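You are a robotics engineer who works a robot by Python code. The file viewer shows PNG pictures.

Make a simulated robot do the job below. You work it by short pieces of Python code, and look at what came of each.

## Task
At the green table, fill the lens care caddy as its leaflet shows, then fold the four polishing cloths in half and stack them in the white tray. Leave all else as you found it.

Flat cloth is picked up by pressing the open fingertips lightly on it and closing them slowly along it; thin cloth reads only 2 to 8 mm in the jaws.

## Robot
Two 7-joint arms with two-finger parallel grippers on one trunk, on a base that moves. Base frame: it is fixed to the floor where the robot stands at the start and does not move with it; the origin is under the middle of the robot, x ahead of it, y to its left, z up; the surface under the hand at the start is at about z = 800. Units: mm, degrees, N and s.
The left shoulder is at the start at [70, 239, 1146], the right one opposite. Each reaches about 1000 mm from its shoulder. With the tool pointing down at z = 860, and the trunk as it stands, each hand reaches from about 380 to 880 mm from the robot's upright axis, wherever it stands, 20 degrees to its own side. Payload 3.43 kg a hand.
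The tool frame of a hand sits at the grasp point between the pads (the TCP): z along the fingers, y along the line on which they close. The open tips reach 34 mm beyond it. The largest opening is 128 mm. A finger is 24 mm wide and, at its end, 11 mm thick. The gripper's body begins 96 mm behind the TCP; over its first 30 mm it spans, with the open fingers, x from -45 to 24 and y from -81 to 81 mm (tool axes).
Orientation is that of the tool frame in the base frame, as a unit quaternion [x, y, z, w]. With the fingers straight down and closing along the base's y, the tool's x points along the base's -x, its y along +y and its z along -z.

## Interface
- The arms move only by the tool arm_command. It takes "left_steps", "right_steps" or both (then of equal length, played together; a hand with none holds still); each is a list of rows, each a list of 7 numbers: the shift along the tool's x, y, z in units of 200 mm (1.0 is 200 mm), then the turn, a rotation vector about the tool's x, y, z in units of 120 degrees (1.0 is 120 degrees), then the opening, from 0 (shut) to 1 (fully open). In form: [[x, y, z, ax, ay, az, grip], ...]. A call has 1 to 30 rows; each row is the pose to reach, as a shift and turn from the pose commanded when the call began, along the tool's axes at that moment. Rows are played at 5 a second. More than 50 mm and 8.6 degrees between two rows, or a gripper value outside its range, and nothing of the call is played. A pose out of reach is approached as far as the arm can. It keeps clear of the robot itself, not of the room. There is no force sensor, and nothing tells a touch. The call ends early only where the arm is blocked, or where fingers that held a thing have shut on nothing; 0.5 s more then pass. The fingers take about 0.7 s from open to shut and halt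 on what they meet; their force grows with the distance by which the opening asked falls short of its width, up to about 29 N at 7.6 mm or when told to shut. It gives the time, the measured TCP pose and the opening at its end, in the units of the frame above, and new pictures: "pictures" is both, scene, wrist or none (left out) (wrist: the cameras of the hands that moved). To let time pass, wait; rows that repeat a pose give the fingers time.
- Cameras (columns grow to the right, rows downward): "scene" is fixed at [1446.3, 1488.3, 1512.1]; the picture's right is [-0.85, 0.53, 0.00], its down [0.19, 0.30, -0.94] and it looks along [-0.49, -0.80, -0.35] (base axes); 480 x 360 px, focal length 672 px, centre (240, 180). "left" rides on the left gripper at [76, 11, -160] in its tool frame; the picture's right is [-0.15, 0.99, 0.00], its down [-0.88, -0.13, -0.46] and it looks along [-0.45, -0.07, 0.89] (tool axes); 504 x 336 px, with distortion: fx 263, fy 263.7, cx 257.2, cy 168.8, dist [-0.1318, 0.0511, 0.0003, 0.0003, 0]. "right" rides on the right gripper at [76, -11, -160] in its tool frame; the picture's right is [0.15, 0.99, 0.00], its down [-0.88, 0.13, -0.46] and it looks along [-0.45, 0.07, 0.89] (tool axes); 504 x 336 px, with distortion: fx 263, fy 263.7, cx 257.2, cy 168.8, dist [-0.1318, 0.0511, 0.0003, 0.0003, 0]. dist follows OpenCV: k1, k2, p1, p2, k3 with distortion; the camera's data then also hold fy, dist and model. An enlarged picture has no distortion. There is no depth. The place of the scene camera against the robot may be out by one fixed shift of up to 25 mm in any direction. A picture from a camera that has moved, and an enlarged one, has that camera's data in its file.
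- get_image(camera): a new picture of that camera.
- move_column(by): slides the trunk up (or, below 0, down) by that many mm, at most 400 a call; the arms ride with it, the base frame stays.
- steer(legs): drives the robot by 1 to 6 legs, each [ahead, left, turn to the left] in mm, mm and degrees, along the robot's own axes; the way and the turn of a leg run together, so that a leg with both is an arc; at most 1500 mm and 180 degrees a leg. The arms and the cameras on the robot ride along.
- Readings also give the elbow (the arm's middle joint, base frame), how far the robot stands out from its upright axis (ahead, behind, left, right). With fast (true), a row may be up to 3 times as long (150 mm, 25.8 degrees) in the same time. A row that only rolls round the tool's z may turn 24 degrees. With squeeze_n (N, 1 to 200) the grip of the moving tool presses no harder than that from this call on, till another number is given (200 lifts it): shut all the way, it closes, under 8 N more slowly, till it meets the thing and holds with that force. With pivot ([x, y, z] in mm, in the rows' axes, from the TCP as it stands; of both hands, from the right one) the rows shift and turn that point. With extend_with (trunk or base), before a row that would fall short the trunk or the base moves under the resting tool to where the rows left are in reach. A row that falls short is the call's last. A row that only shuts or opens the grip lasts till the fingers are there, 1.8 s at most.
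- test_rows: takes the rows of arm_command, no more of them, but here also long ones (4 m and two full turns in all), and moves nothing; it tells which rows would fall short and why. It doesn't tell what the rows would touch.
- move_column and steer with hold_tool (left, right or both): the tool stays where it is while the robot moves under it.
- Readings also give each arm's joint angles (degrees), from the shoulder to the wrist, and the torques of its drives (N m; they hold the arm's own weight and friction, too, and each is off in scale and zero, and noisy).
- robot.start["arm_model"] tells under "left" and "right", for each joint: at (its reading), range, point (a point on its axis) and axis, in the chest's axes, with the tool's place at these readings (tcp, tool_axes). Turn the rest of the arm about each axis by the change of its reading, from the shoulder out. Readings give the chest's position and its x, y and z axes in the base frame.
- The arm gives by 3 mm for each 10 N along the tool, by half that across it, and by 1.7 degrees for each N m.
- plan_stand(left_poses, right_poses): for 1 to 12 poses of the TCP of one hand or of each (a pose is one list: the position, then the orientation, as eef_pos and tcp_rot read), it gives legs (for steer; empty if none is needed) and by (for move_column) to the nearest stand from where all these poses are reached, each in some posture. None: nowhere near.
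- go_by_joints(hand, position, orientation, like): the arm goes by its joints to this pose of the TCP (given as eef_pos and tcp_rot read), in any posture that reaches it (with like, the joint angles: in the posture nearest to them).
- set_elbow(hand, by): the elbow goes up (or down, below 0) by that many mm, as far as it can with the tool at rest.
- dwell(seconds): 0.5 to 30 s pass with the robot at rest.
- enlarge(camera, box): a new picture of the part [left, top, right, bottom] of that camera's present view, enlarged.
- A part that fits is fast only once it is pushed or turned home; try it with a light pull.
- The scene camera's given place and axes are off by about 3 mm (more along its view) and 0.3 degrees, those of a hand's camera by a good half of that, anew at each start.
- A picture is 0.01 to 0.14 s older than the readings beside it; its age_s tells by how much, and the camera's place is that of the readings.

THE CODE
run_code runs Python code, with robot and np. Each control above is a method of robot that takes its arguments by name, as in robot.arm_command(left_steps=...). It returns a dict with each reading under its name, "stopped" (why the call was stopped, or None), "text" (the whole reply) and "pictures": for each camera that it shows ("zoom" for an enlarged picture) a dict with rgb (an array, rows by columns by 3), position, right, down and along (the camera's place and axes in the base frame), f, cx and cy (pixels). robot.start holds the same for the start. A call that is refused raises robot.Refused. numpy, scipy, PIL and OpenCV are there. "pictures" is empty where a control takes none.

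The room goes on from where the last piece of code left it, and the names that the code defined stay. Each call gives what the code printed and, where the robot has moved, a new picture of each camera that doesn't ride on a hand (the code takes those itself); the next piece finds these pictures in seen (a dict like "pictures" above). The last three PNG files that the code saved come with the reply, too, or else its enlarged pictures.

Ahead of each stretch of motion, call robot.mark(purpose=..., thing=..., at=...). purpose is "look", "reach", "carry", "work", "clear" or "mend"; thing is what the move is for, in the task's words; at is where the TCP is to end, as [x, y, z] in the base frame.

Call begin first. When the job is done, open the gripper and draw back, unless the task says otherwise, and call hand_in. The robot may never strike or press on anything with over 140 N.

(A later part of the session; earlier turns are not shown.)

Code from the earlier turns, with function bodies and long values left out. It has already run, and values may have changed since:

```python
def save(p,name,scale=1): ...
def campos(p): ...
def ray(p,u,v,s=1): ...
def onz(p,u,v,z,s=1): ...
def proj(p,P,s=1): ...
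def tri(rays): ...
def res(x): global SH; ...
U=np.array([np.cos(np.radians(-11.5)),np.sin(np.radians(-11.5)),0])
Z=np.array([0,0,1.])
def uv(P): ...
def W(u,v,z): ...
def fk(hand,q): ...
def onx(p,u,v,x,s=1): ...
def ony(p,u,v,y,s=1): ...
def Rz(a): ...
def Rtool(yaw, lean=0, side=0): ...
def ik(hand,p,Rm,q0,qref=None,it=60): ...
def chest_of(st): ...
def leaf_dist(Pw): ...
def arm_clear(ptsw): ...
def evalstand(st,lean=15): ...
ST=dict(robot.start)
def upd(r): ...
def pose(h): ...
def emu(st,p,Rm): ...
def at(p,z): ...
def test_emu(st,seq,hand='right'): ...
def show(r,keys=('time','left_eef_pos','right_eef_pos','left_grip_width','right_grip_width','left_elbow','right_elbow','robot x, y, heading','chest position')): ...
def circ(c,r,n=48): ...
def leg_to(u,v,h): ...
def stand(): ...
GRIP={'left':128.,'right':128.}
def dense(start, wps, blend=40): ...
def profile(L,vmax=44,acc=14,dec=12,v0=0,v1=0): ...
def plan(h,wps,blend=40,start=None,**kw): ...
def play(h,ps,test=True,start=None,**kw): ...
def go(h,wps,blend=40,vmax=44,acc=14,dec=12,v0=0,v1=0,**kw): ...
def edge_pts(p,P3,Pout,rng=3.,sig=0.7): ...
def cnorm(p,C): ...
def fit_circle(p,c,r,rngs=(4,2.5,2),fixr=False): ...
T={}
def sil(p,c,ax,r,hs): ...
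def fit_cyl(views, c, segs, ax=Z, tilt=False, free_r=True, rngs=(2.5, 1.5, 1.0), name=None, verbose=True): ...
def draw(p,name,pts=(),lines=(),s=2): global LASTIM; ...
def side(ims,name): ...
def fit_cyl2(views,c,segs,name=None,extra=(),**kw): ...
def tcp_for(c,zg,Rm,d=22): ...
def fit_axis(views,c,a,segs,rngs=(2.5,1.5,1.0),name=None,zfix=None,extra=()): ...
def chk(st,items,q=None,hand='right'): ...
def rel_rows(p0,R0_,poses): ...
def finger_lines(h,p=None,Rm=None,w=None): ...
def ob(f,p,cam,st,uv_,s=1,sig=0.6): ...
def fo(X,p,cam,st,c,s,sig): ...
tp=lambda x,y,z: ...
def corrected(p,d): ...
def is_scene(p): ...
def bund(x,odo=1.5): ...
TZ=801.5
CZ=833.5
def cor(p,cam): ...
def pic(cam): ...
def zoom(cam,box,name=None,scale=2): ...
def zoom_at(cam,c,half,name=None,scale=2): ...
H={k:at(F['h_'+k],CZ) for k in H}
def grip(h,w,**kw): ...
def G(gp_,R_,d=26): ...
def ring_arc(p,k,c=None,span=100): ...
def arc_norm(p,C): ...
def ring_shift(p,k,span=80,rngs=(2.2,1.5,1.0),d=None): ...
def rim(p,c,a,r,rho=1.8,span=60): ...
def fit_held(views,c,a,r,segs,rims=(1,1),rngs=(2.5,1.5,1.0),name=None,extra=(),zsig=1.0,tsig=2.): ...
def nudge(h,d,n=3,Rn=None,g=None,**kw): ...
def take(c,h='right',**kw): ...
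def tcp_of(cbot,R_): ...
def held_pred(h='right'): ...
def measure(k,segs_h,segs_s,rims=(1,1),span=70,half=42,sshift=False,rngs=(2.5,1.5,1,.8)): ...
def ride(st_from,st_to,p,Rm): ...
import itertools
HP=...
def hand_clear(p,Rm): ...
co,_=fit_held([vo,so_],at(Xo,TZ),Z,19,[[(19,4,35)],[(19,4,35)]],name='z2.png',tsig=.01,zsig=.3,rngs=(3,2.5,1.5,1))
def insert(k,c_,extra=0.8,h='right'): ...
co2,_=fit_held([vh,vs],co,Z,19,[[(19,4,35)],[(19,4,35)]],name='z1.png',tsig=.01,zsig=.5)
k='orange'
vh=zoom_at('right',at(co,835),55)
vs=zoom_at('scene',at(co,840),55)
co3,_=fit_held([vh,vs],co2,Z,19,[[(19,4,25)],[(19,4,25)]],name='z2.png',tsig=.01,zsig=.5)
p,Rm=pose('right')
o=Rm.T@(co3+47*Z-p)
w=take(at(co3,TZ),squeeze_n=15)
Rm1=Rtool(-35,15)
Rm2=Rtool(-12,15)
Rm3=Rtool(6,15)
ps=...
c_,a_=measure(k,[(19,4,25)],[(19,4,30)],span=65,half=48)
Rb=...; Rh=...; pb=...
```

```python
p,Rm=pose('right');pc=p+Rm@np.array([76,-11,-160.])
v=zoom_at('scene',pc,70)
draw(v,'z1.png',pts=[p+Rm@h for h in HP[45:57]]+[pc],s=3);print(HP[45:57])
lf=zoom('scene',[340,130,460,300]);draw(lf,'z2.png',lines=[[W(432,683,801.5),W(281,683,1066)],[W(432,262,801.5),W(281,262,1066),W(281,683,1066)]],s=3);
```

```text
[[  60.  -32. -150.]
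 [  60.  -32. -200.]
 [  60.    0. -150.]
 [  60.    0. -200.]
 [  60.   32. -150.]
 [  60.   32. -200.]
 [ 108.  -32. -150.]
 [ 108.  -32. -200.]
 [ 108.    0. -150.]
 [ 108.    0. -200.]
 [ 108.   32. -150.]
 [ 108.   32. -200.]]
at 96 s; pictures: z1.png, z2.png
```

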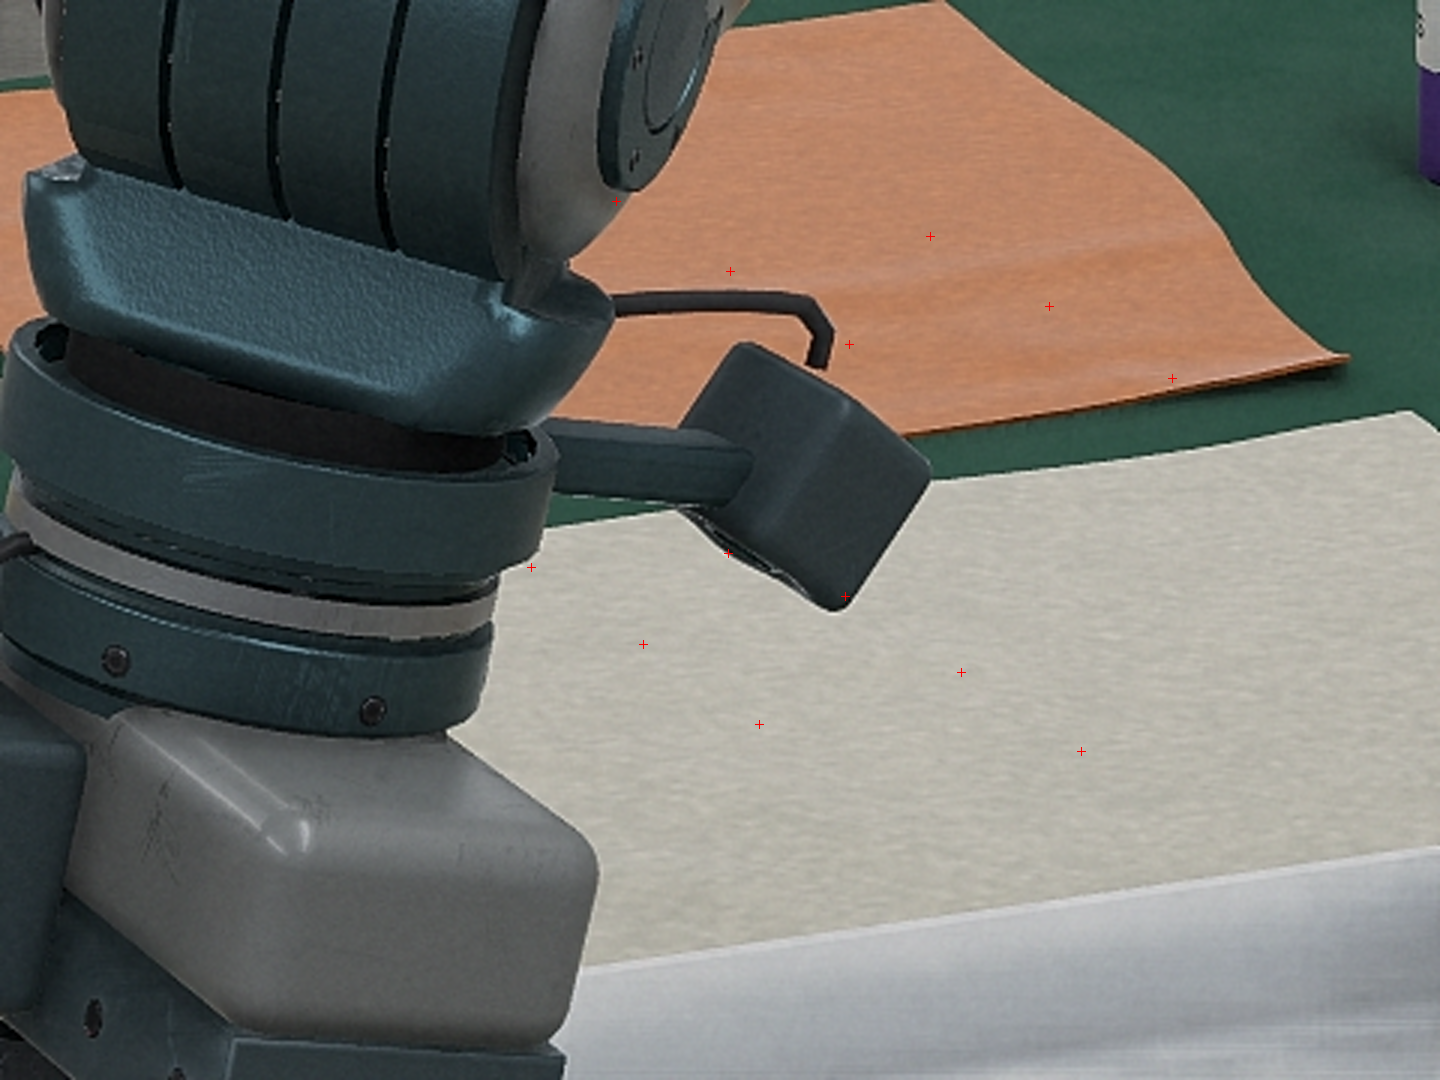

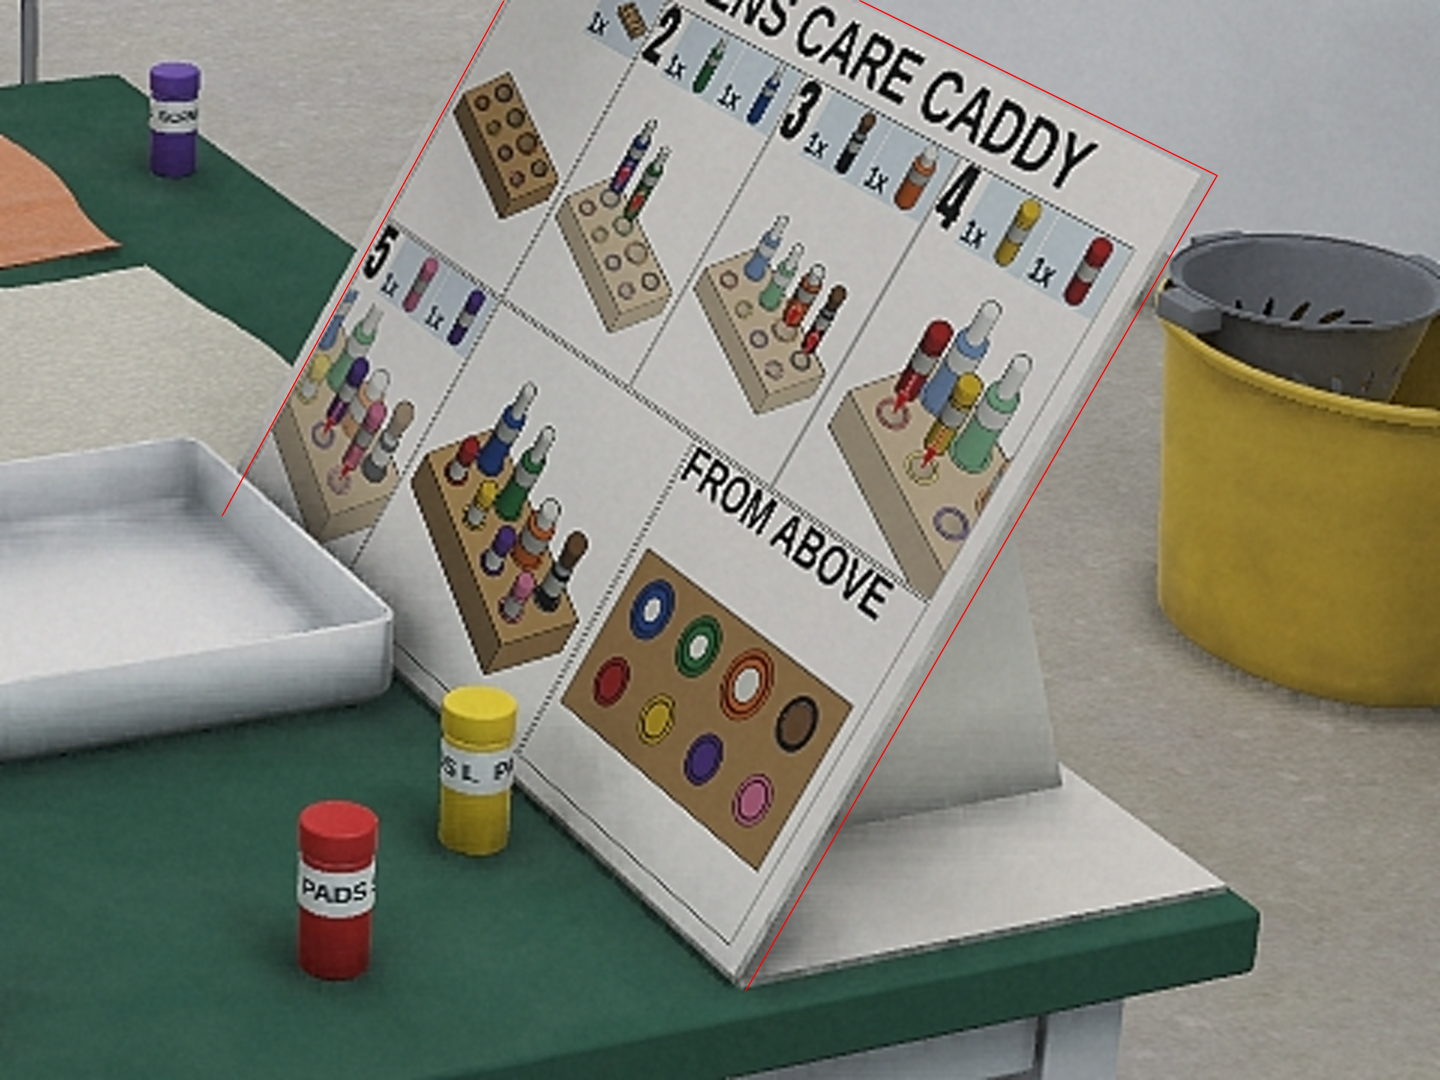

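```python
HP=np.array(list(itertools.product((-48,0,30),(-85,-40,0,40,85),(-96,-126,-155)))+list(itertools.product((62,100),(-28,0,28),(-155,-190)))+list(itertools.product((-55,0,55),(-55,0,55),(-200,-236,-280)))+list(itertools.product((-12,12),(-45,45),(34,-30))),float)
VH=[(12,4,20),(12.9,44,51)]
k='yellow'
p,Rm=pose('right')
robot.mark(purpose='clear',thing='orange polish bottle',at=list(p+[0,0,110]))
Rb=Rtool(5,7);pb=tcp_for(T[k],TZ+47,Rb)
GRIP['right']=47
ps=plan('right',[(p+[0,0,115],Rm,47,20),(W(640,557,990),Rtool(6,10),52,60),(pb+[0,0,75],Rb,56)],vmax=42,acc=9,dec=8)
print(len(ps),min(hand_clear(p,R_) for p,R_,g in ps),hand_clear(pb,Rb),robot.test_rows(right_steps=rel_rows(*pose('right'),ps+[(pb,Rb,70)]))['text'])
grip('right',47)
robot.mark(purpose='reach',thing='yellow vial',at=list(pb))
r=play('right',ps)
def find_vial(c,name='z1.png',segs=VH,extra=()):
    vh=zoom_at('right',at(c,830),55);vs=zoom_at('scene',at(c,835),50)
    return fit_held([vh,vs],c,Z,12,[segs,segs],name=name,tsig=.01,zsig=.5,extra=extra)[0]
cv=find_vial(at(T[k],TZ));print(arm_clear(fk('right',ST['right_joint angles'])[2]@np.array(ST['chest axes'])+ST['chest position']))
```

```text
15 64.74220669078021 27.716780434389932 every row is in reach
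grip 47.4 None 96.3
right t 99.9 rows 15 uv [464.58 556.49 946.4 ] err [1.11 0.87 1.06] rot err [-0.28  0.01 -0.18] grip 56.3 elbow [ 455.  216. 1171.] q [  67.   65.  -74.  136. -108.   94.  -86.] chest z 1245.2
 held uv [466.44 555.9  800.75] tilt deg [ 0. -0.] dr 0.08 res 0.07
73.12336842707009
at 100 s; pictures: scene, z1.png
```

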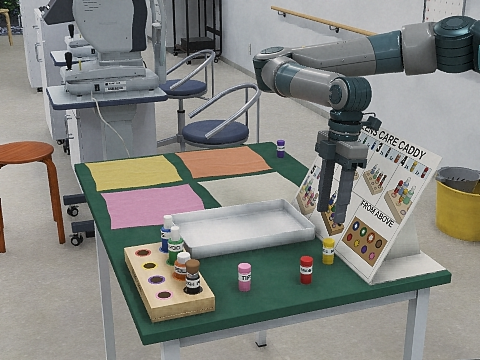

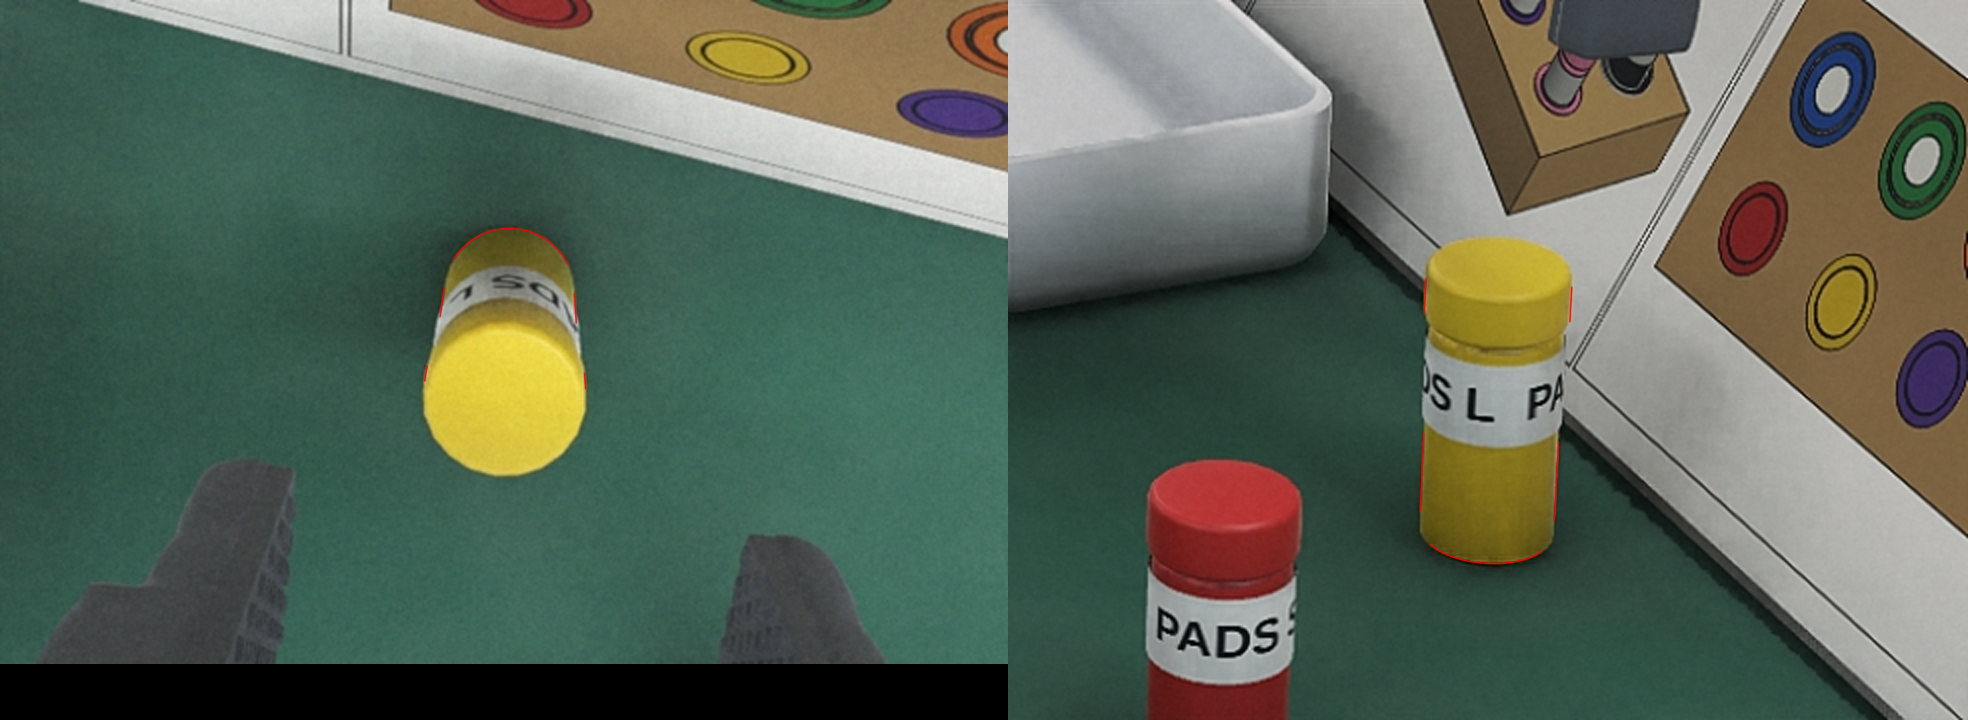

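```python
def pick_vial(c,Rb):
    pb=tcp_for(c,TZ+47,Rb)
    r=go('right',[(pb+[0,0,35],Rb,52),(pb,Rb,48)],vmax=22,acc=10,dec=6)
    vh=zoom_at('right',at(c,830),45);vs=zoom_at('scene',at(c,835),50)
    c3=fit_held([vh,vs],c,Z,12,[VH,[(12,4,20)]],name='z2.png',tsig=.01,zsig=.5)[0]
    p,Rm=pose('right');o=Rm.T@(c3+47*Z-p);print(o);assert abs(o[0])<4 and abs(o[1])<2.5
    w=take(c3,squeeze_n=12);assert 21<w<28
    return c3
def to_hole(k,via,Rh):
    robot.mark(purpose='carry',thing=k+' vial',at=list(tcp_of(at(H[k],810),Rh)))
    ps=plan('right',[(tcp_of(c,R_),R_,0,b) for c,R_,b in via]+[(tcp_of(at(H[k],932),Rh),Rh,0)],vmax=47,acc=10,dec=8)
    print(len(ps),min(hand_clear(p,R_) for p,R_,g in ps))
    r=play('right',ps);assert not r['stopped']
    r=go('right',[(tcp_of(at(H[k],CZ+11),Rh),Rh,0)],vmax=26,acc=10,dec=6)
    return measure(k,VH,[(12,4,20)],span=65,half=36)
c3=pick_vial(cv,Rb)
Rh=Rtool(-3,7)
c_,a_=to_hole(k,[(at(c3,875)+U*12,Rb,25),(W(640,525,950),Rtool(1,7),70)],Rh)
```

```text
right t 101.6 rows 6 uv [462.35 555.43 870.  ] err [-1.44  0.05 -0.34] rot err [ 0.15 -0.01  0.31] grip 49.3 elbow [ 445.  214. 1138.] q [  58.   64.  -78.  132. -119.   87.  -87.] chest z 1245.2
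 held uv [466.4  555.73 800.63] tilt deg [ 0. -0.] dr -0.01 res 0.05
[-1.31 -0.13 22.7 ]
grip 24.6 None 103.1
15 33.75061549847121
right t 106.7 rows 15 uv [ 852.85  492.93 1002.5 ] err [-0.02 -2.03  0.55] rot err [ 0.18 -0.19 -0.11] grip 24.6 elbow [ 515.  348. 1212.] q [  82.   47.  -72.   49. -106.   90. -146.] chest z 1243.3
right t 108.5 rows 6 uv [851.92 494.98 913.7 ] err [-0.52  0.17 -0.75] rot err [ 0.19 -0.08 -0.11] grip 24.6 elbow [ 511.  355. 1170.] q [  75.   45.  -72.   46. -106.   82. -147.] chest z 1243.3
 ring shift uv [0.08 0.7 ] res 0.04
 held uv [855.64 494.54 843.28] tilt deg [1.32 2.02] dr 0.0 res 0.09
offset [-0.95 -0.16  9.78] kin [-0.5   0.31 10.25]
at 108 s; pictures: scene, z2.png, z1.png
```

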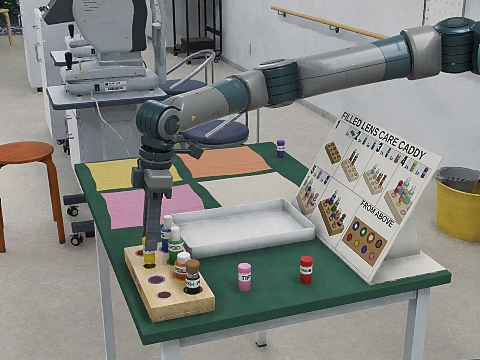

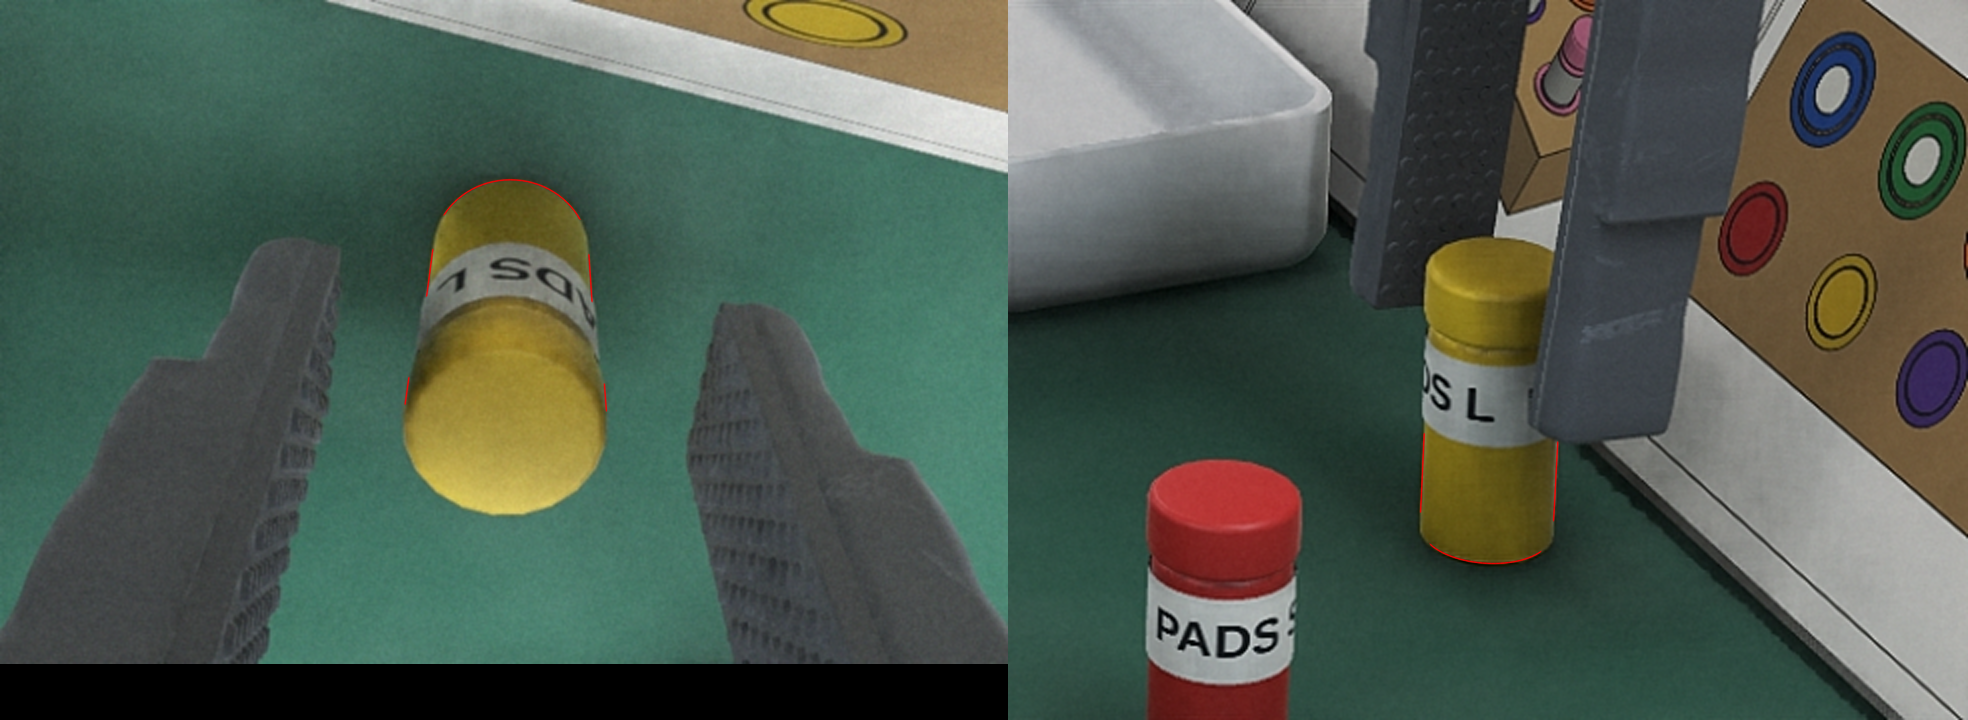

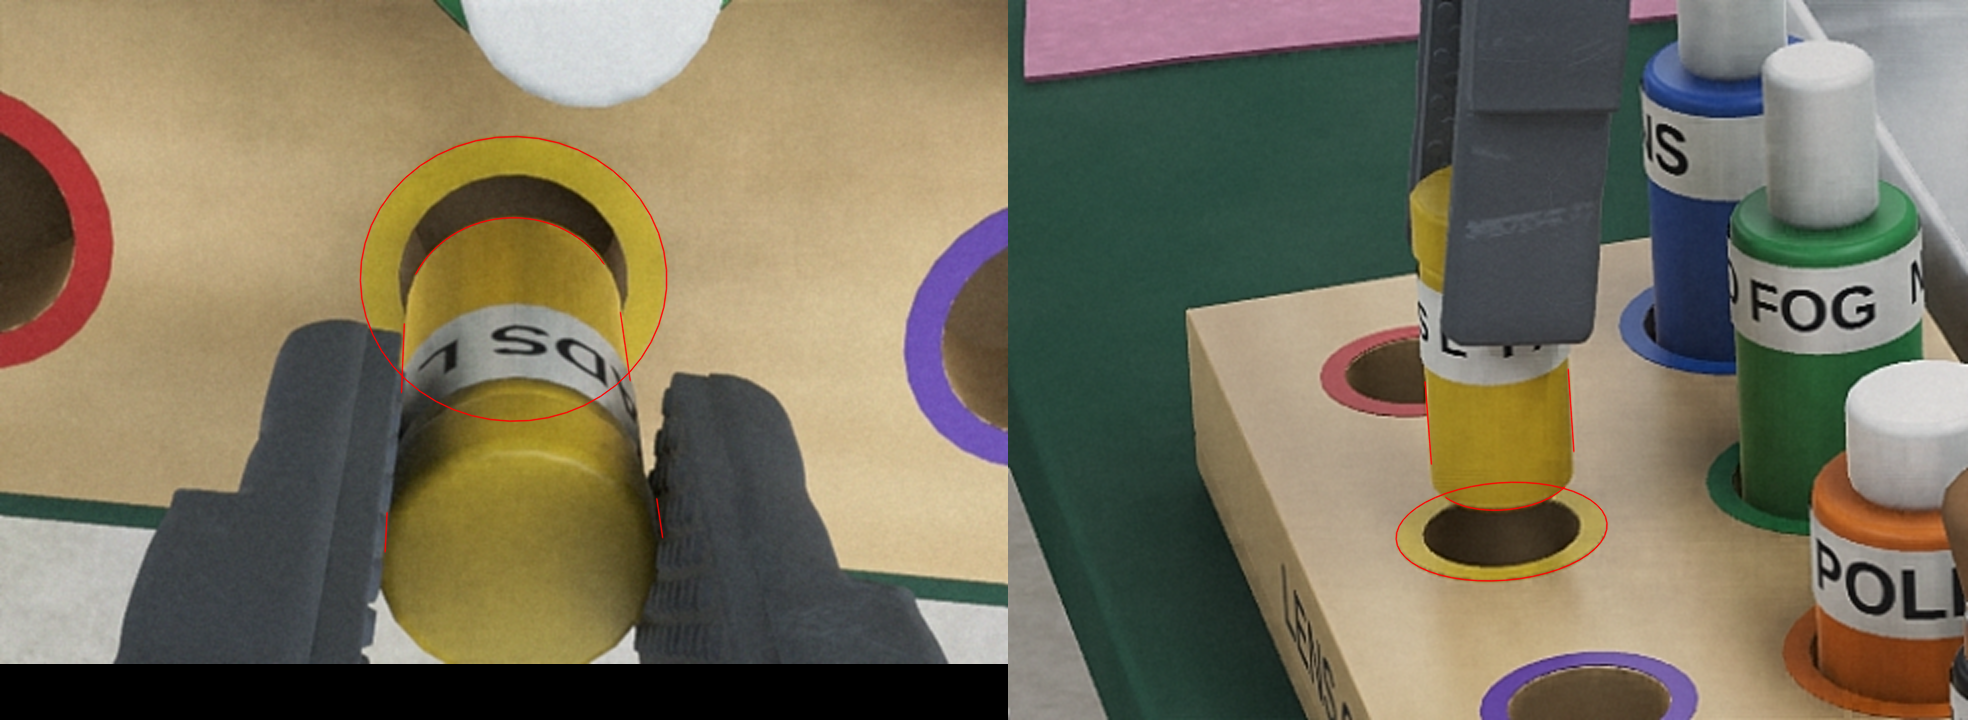

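```python
insert(k,c_+(a_*8)*[1,1,0])
```

```text
right t 110.7 rows 10 uv [853.   494.69 880.4 ] err [ 0.27 -0.23  1.18] rot err [ 0.11 -0.01  0.01] grip 24.6 elbow [ 510.  365. 1155.] q [  73.   44.  -72.   43. -106.   78. -148.] chest z 1243.4
dtorque [-1.66  0.46 -1.14  1.04 -0.04 -0.05  0.12] bottom z 809.9752325989791
 ring shift uv [-0.01  0.15] res 0.08
at 111 s; pictures: scene, z1.png
```

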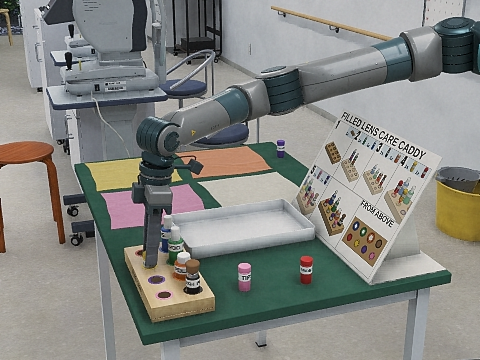

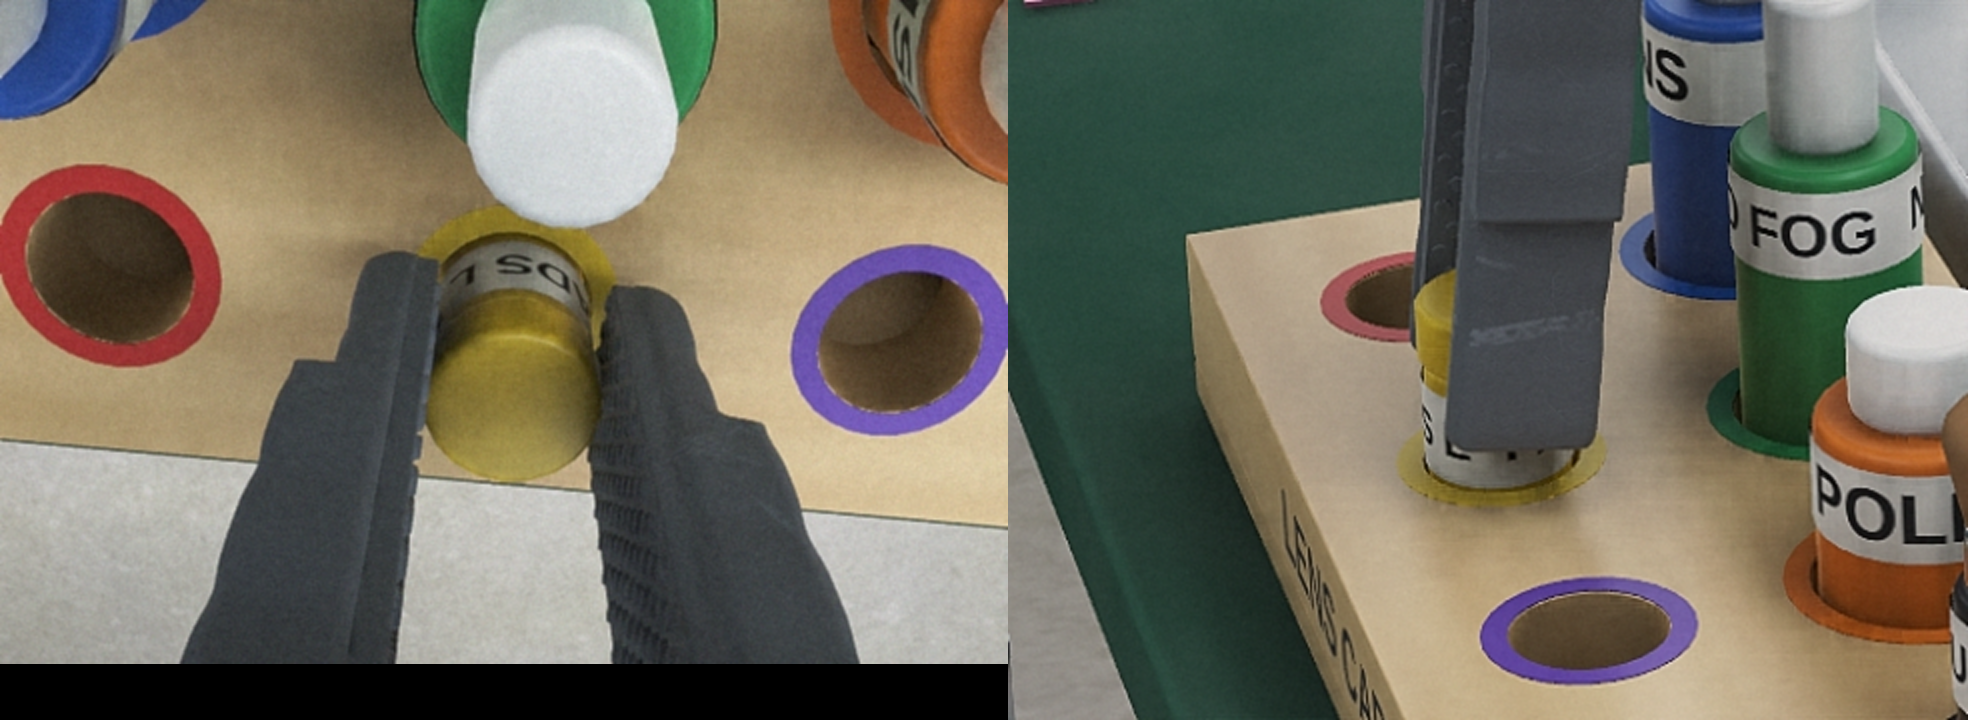

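```python
def leave_to(kprev,k,c,Rb,via,wopen=42,zup=1003):
    p,Rm=pose('right');pb=tcp_for(c,TZ+47,Rb)
    robot.mark(purpose='clear',thing=kprev+' vial',at=list(at(p,zup)))
    GRIP['right']=wopen
    ps=plan('right',[(at(p,zup),Rm,wopen,18)]+via+[(pb+[0,0,75],Rb,56)],vmax=45,acc=9,dec=8)
    t=robot.test_rows(right_steps=rel_rows(*pose('right'),ps[:30]))['text'];print(len(ps),min(hand_clear(p,R_) for p,R_,g in ps),hand_clear(pb,Rb),t);assert 'every' in t
    grip('right',wopen)
    robot.mark(purpose='reach',thing=k+' vial',at=list(pb))
    r=play('right',ps);assert not r['stopped']
    return find_vial(at(c,TZ))
k='red';Rb=Rtool(8,8)
cv=leave_to('yellow',k,T[k],Rb,[(W(700,555,1005),Rtool(3,8),50,60)])
assert np.linalg.norm((cv-T[k])[:2])<3
c3=pick_vial(cv,Rb)
Rh=Rtool(-5,8)
c_,a_=to_hole(k,[(at(c3,900)+U*5,Rb,22),(W(700,525,955),Rtool(1,8),70)],Rh)
```

```text
15 133.61364059714776 96.58821434075777 every row is in reach
grip 41.6 None 111.5
right t 115.0 rows 15 uv [546.94 618.15 946.  ] err [-0.19  0.64  0.71] rot err [ 0.13 -0.26 -0.05] grip 55.4 elbow [ 484.  274. 1161.] q [  70.   56.  -74.  119. -109.   93.  -98.] chest z 1243.3
 held uv [550.35 618.01 800.36] tilt deg [-0. -0.] dr -0.01 res 0.07
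right t 116.6 rows 6 uv [547.04 617.15 870.2 ] err [-0.36 -0.37 -0.09] rot err [ 0.02  0.08 -0.06] grip 49.6 elbow [ 476.  275. 1127.] q [  63.   55.  -77.  116. -116.   87.  -98.] chest z 1243.3
 held uv [550.38 618.11 800.35] tilt deg [ 0. -0.] dr -0.07 res 0.05
[-0.26  0.48 23.1 ]
grip 24.6 None 118.5
15 101.82880877877044
right t 122.3 rows 15 uv [ 852.97  431.62 1002.1 ] err [ 0.45  0.54 -0.14] rot err [-0.11  0.02  0.  ] grip 24.6 elbow [ 504.  308. 1211.] q [  81.   52.  -71.   51. -106.   89. -148.] chest z 1244.7
right t 124.1 rows 6 uv [852.38 431.5  914.1 ] err [-0.15  0.54 -0.64] rot err [0.   0.   0.01] grip 24.6 elbow [ 501.  313. 1172.] q [  74.   51.  -71.   48. -106.   81. -148.] chest z 1244.7
 ring shift uv [0.36 0.56] res 0.03
 held uv [856.18 430.44 843.11] tilt deg [0.72 2.43] dr 0.06 res 0.07
offset [-0.08 -0.24  9.61] kin [-0.25  0.5  10.36]
at 124 s; pictures: scene, z2.png, z1.png
```

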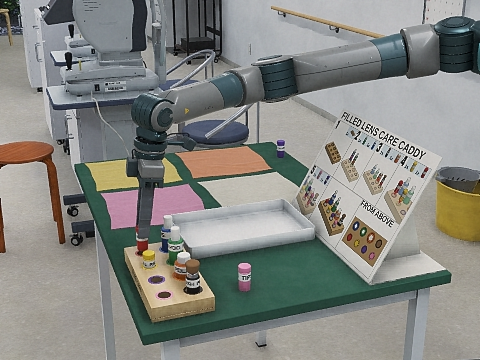

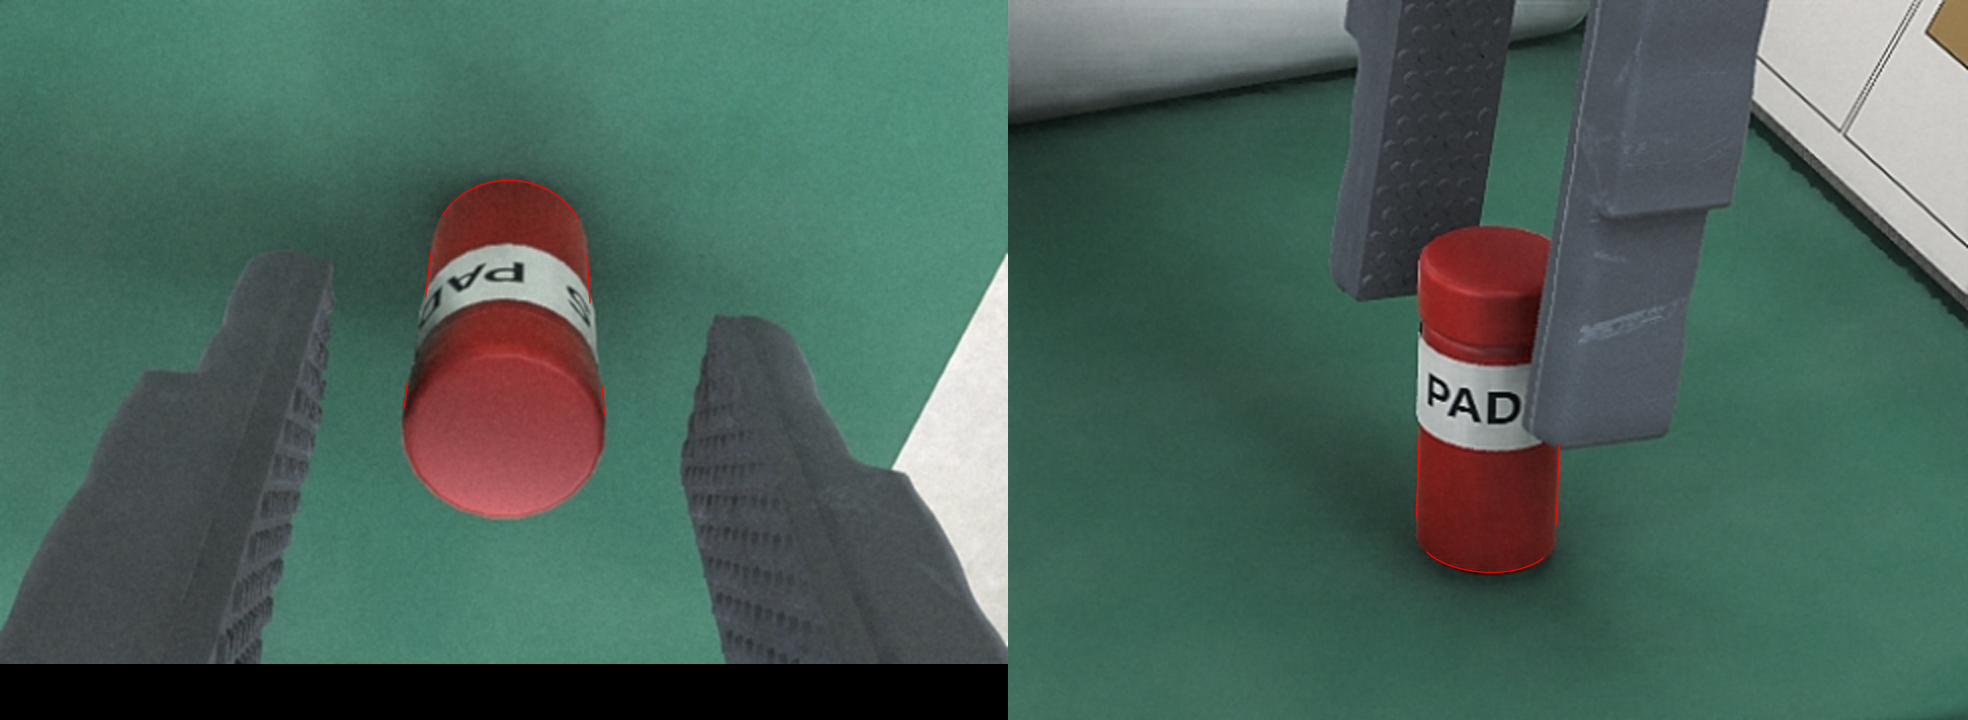

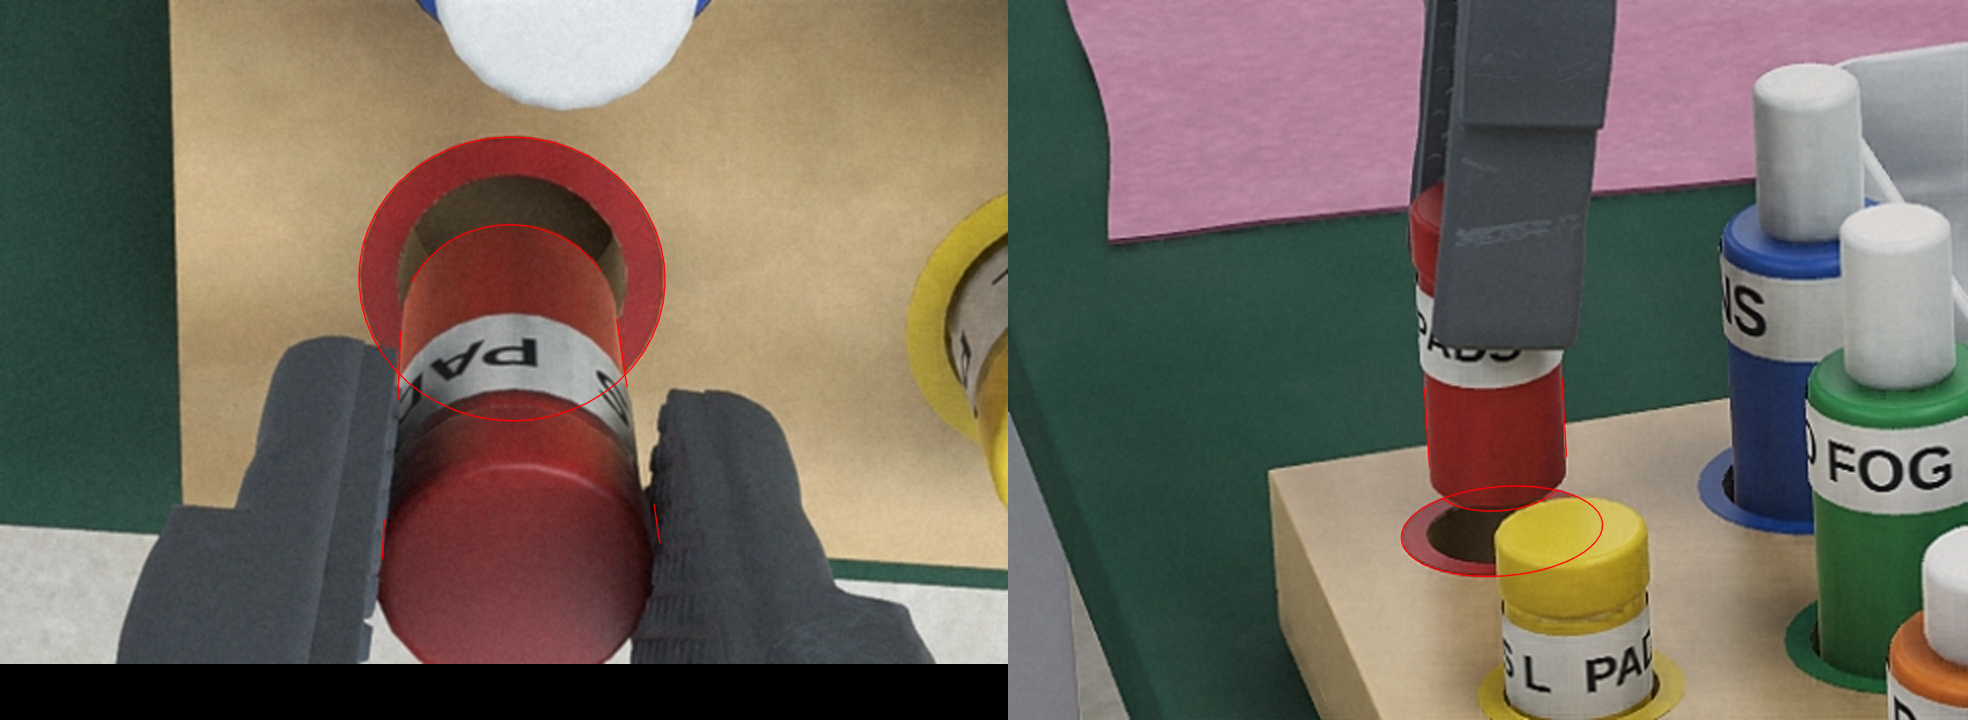

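```python
insert(k,c_+(a_*8)*[1,1,0],extra=0.5)
```

```text
right t 126.6 rows 10 uv [852.93 431.82 880.6 ] err [0.64 0.29 0.51] rot err [0. 0. 0.] grip 24.6 elbow [ 500.  322. 1157.] q [  71.   50.  -71.   46. -106.   77. -150.] chest z 1244.7
dtorque [-0.18 -1.13 -0.29 -1.05 -0.07 -0.16 -0.05] bottom z 809.6136273781339
 ring shift uv [0.08 0.09] res 0.1
at 127 s; pictures: scene, z1.png
```

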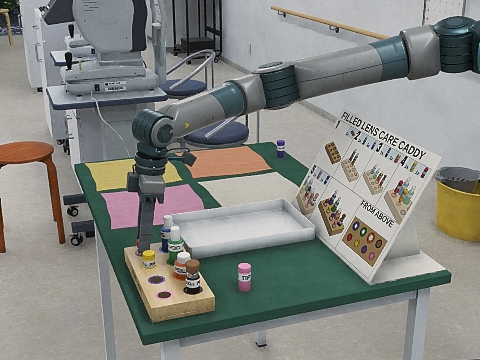

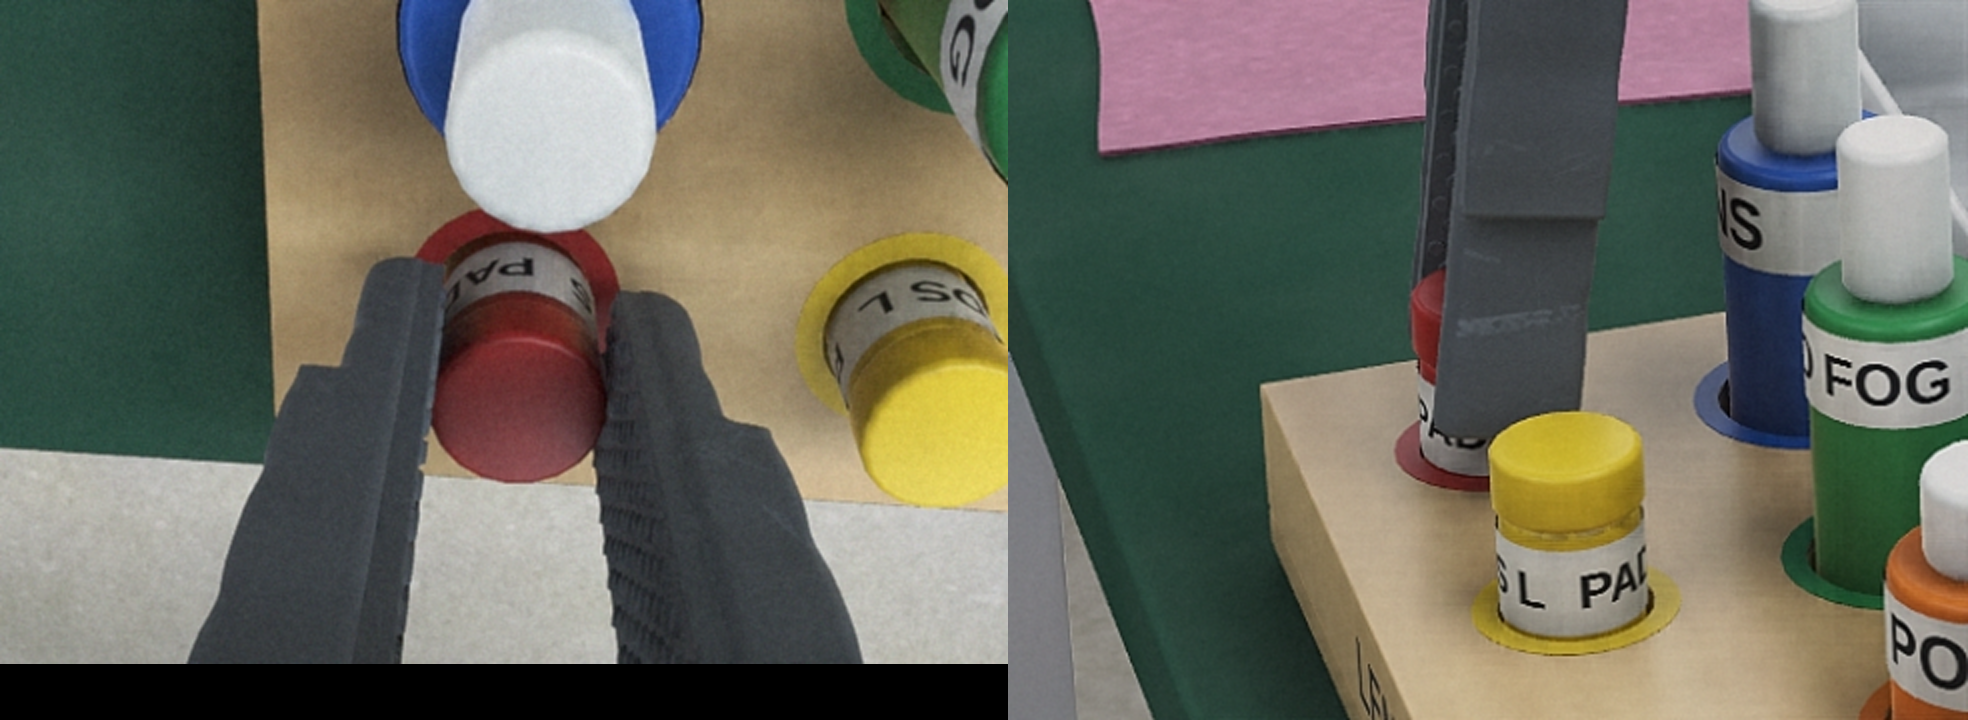

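```python
k='pink';Rb=Rtool(5,12)
cv=leave_to('red',k,T[k],Rb,[(W(740,540,1005),Rtool(2,11),50,50)])
assert np.linalg.norm((cv-T[k])[:2])<3
c3=pick_vial(cv,Rb)
Rh=Rtool(3,12)
c_,a_=to_hole(k,[(at(c3,935),Rb,22)],Rh)
```

```text
13 235.1475431725879 198.12211691619774 every row is in reach
grip 41.6 None 127.1
right t 130.6 rows 13 uv [677.36 600.6  944.9 ] err [-0.47 -0.14 -0.12] rot err [ 0.11 -0.19 -0.17] grip 56.6 elbow [ 489.  284. 1167.] q [  71.   55.  -73.   98. -112.   88. -113.] chest z 1244.7
 held uv [682.47 601.4  800.32] tilt deg [ 0. -0.] dr 0.13 res 0.07
right t 132.3 rows 6 uv [678.42 600.41 870.4 ] err [ 0.37 -0.68  0.38] rot err [0.08 0.04 0.28] grip 49.6 elbow [ 483.  289. 1136.] q [  65.   54.  -75.   95. -116.   81. -114.] chest z 1244.7
 held uv [682.41 601.39 800.24] tilt deg [0. 0.] dr 0.09 res 0.09
[ 0.82  0.59 23.5 ]
grip 24.6 None 133.9
11 204.3999805048952
right t 136.6 rows 11 uv [ 853.08  622.68 1003.  ] err [-0.46  0.06  1.16] rot err [ 0.09  0.02 -0.02] grip 24.6 elbow [ 524.  423. 1209.] q [  83.   36.  -72.   48. -110.   86. -143.] chest z 1244.7
right t 138.2 rows 6 uv [853.93 622.54 913.5 ] err [ 0.34 -0.24 -0.84] rot err [-0.28 -0.3  -0.06] grip 24.6 elbow [ 518.  431. 1167.] q [  76.   35.  -74.   45. -111.   78. -143.] chest z 1244.7
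 ring shift uv [-0.03  0.3 ] res 0.04
 held uv [857.97 623.64 843.18] tilt deg [0.65 0.93] dr -0.01 res 0.11
offset [0.72 0.73 9.68] kin [ 0.82 -0.43 10.18]
at 138 s; pictures: scene, z2.png, z1.png
```

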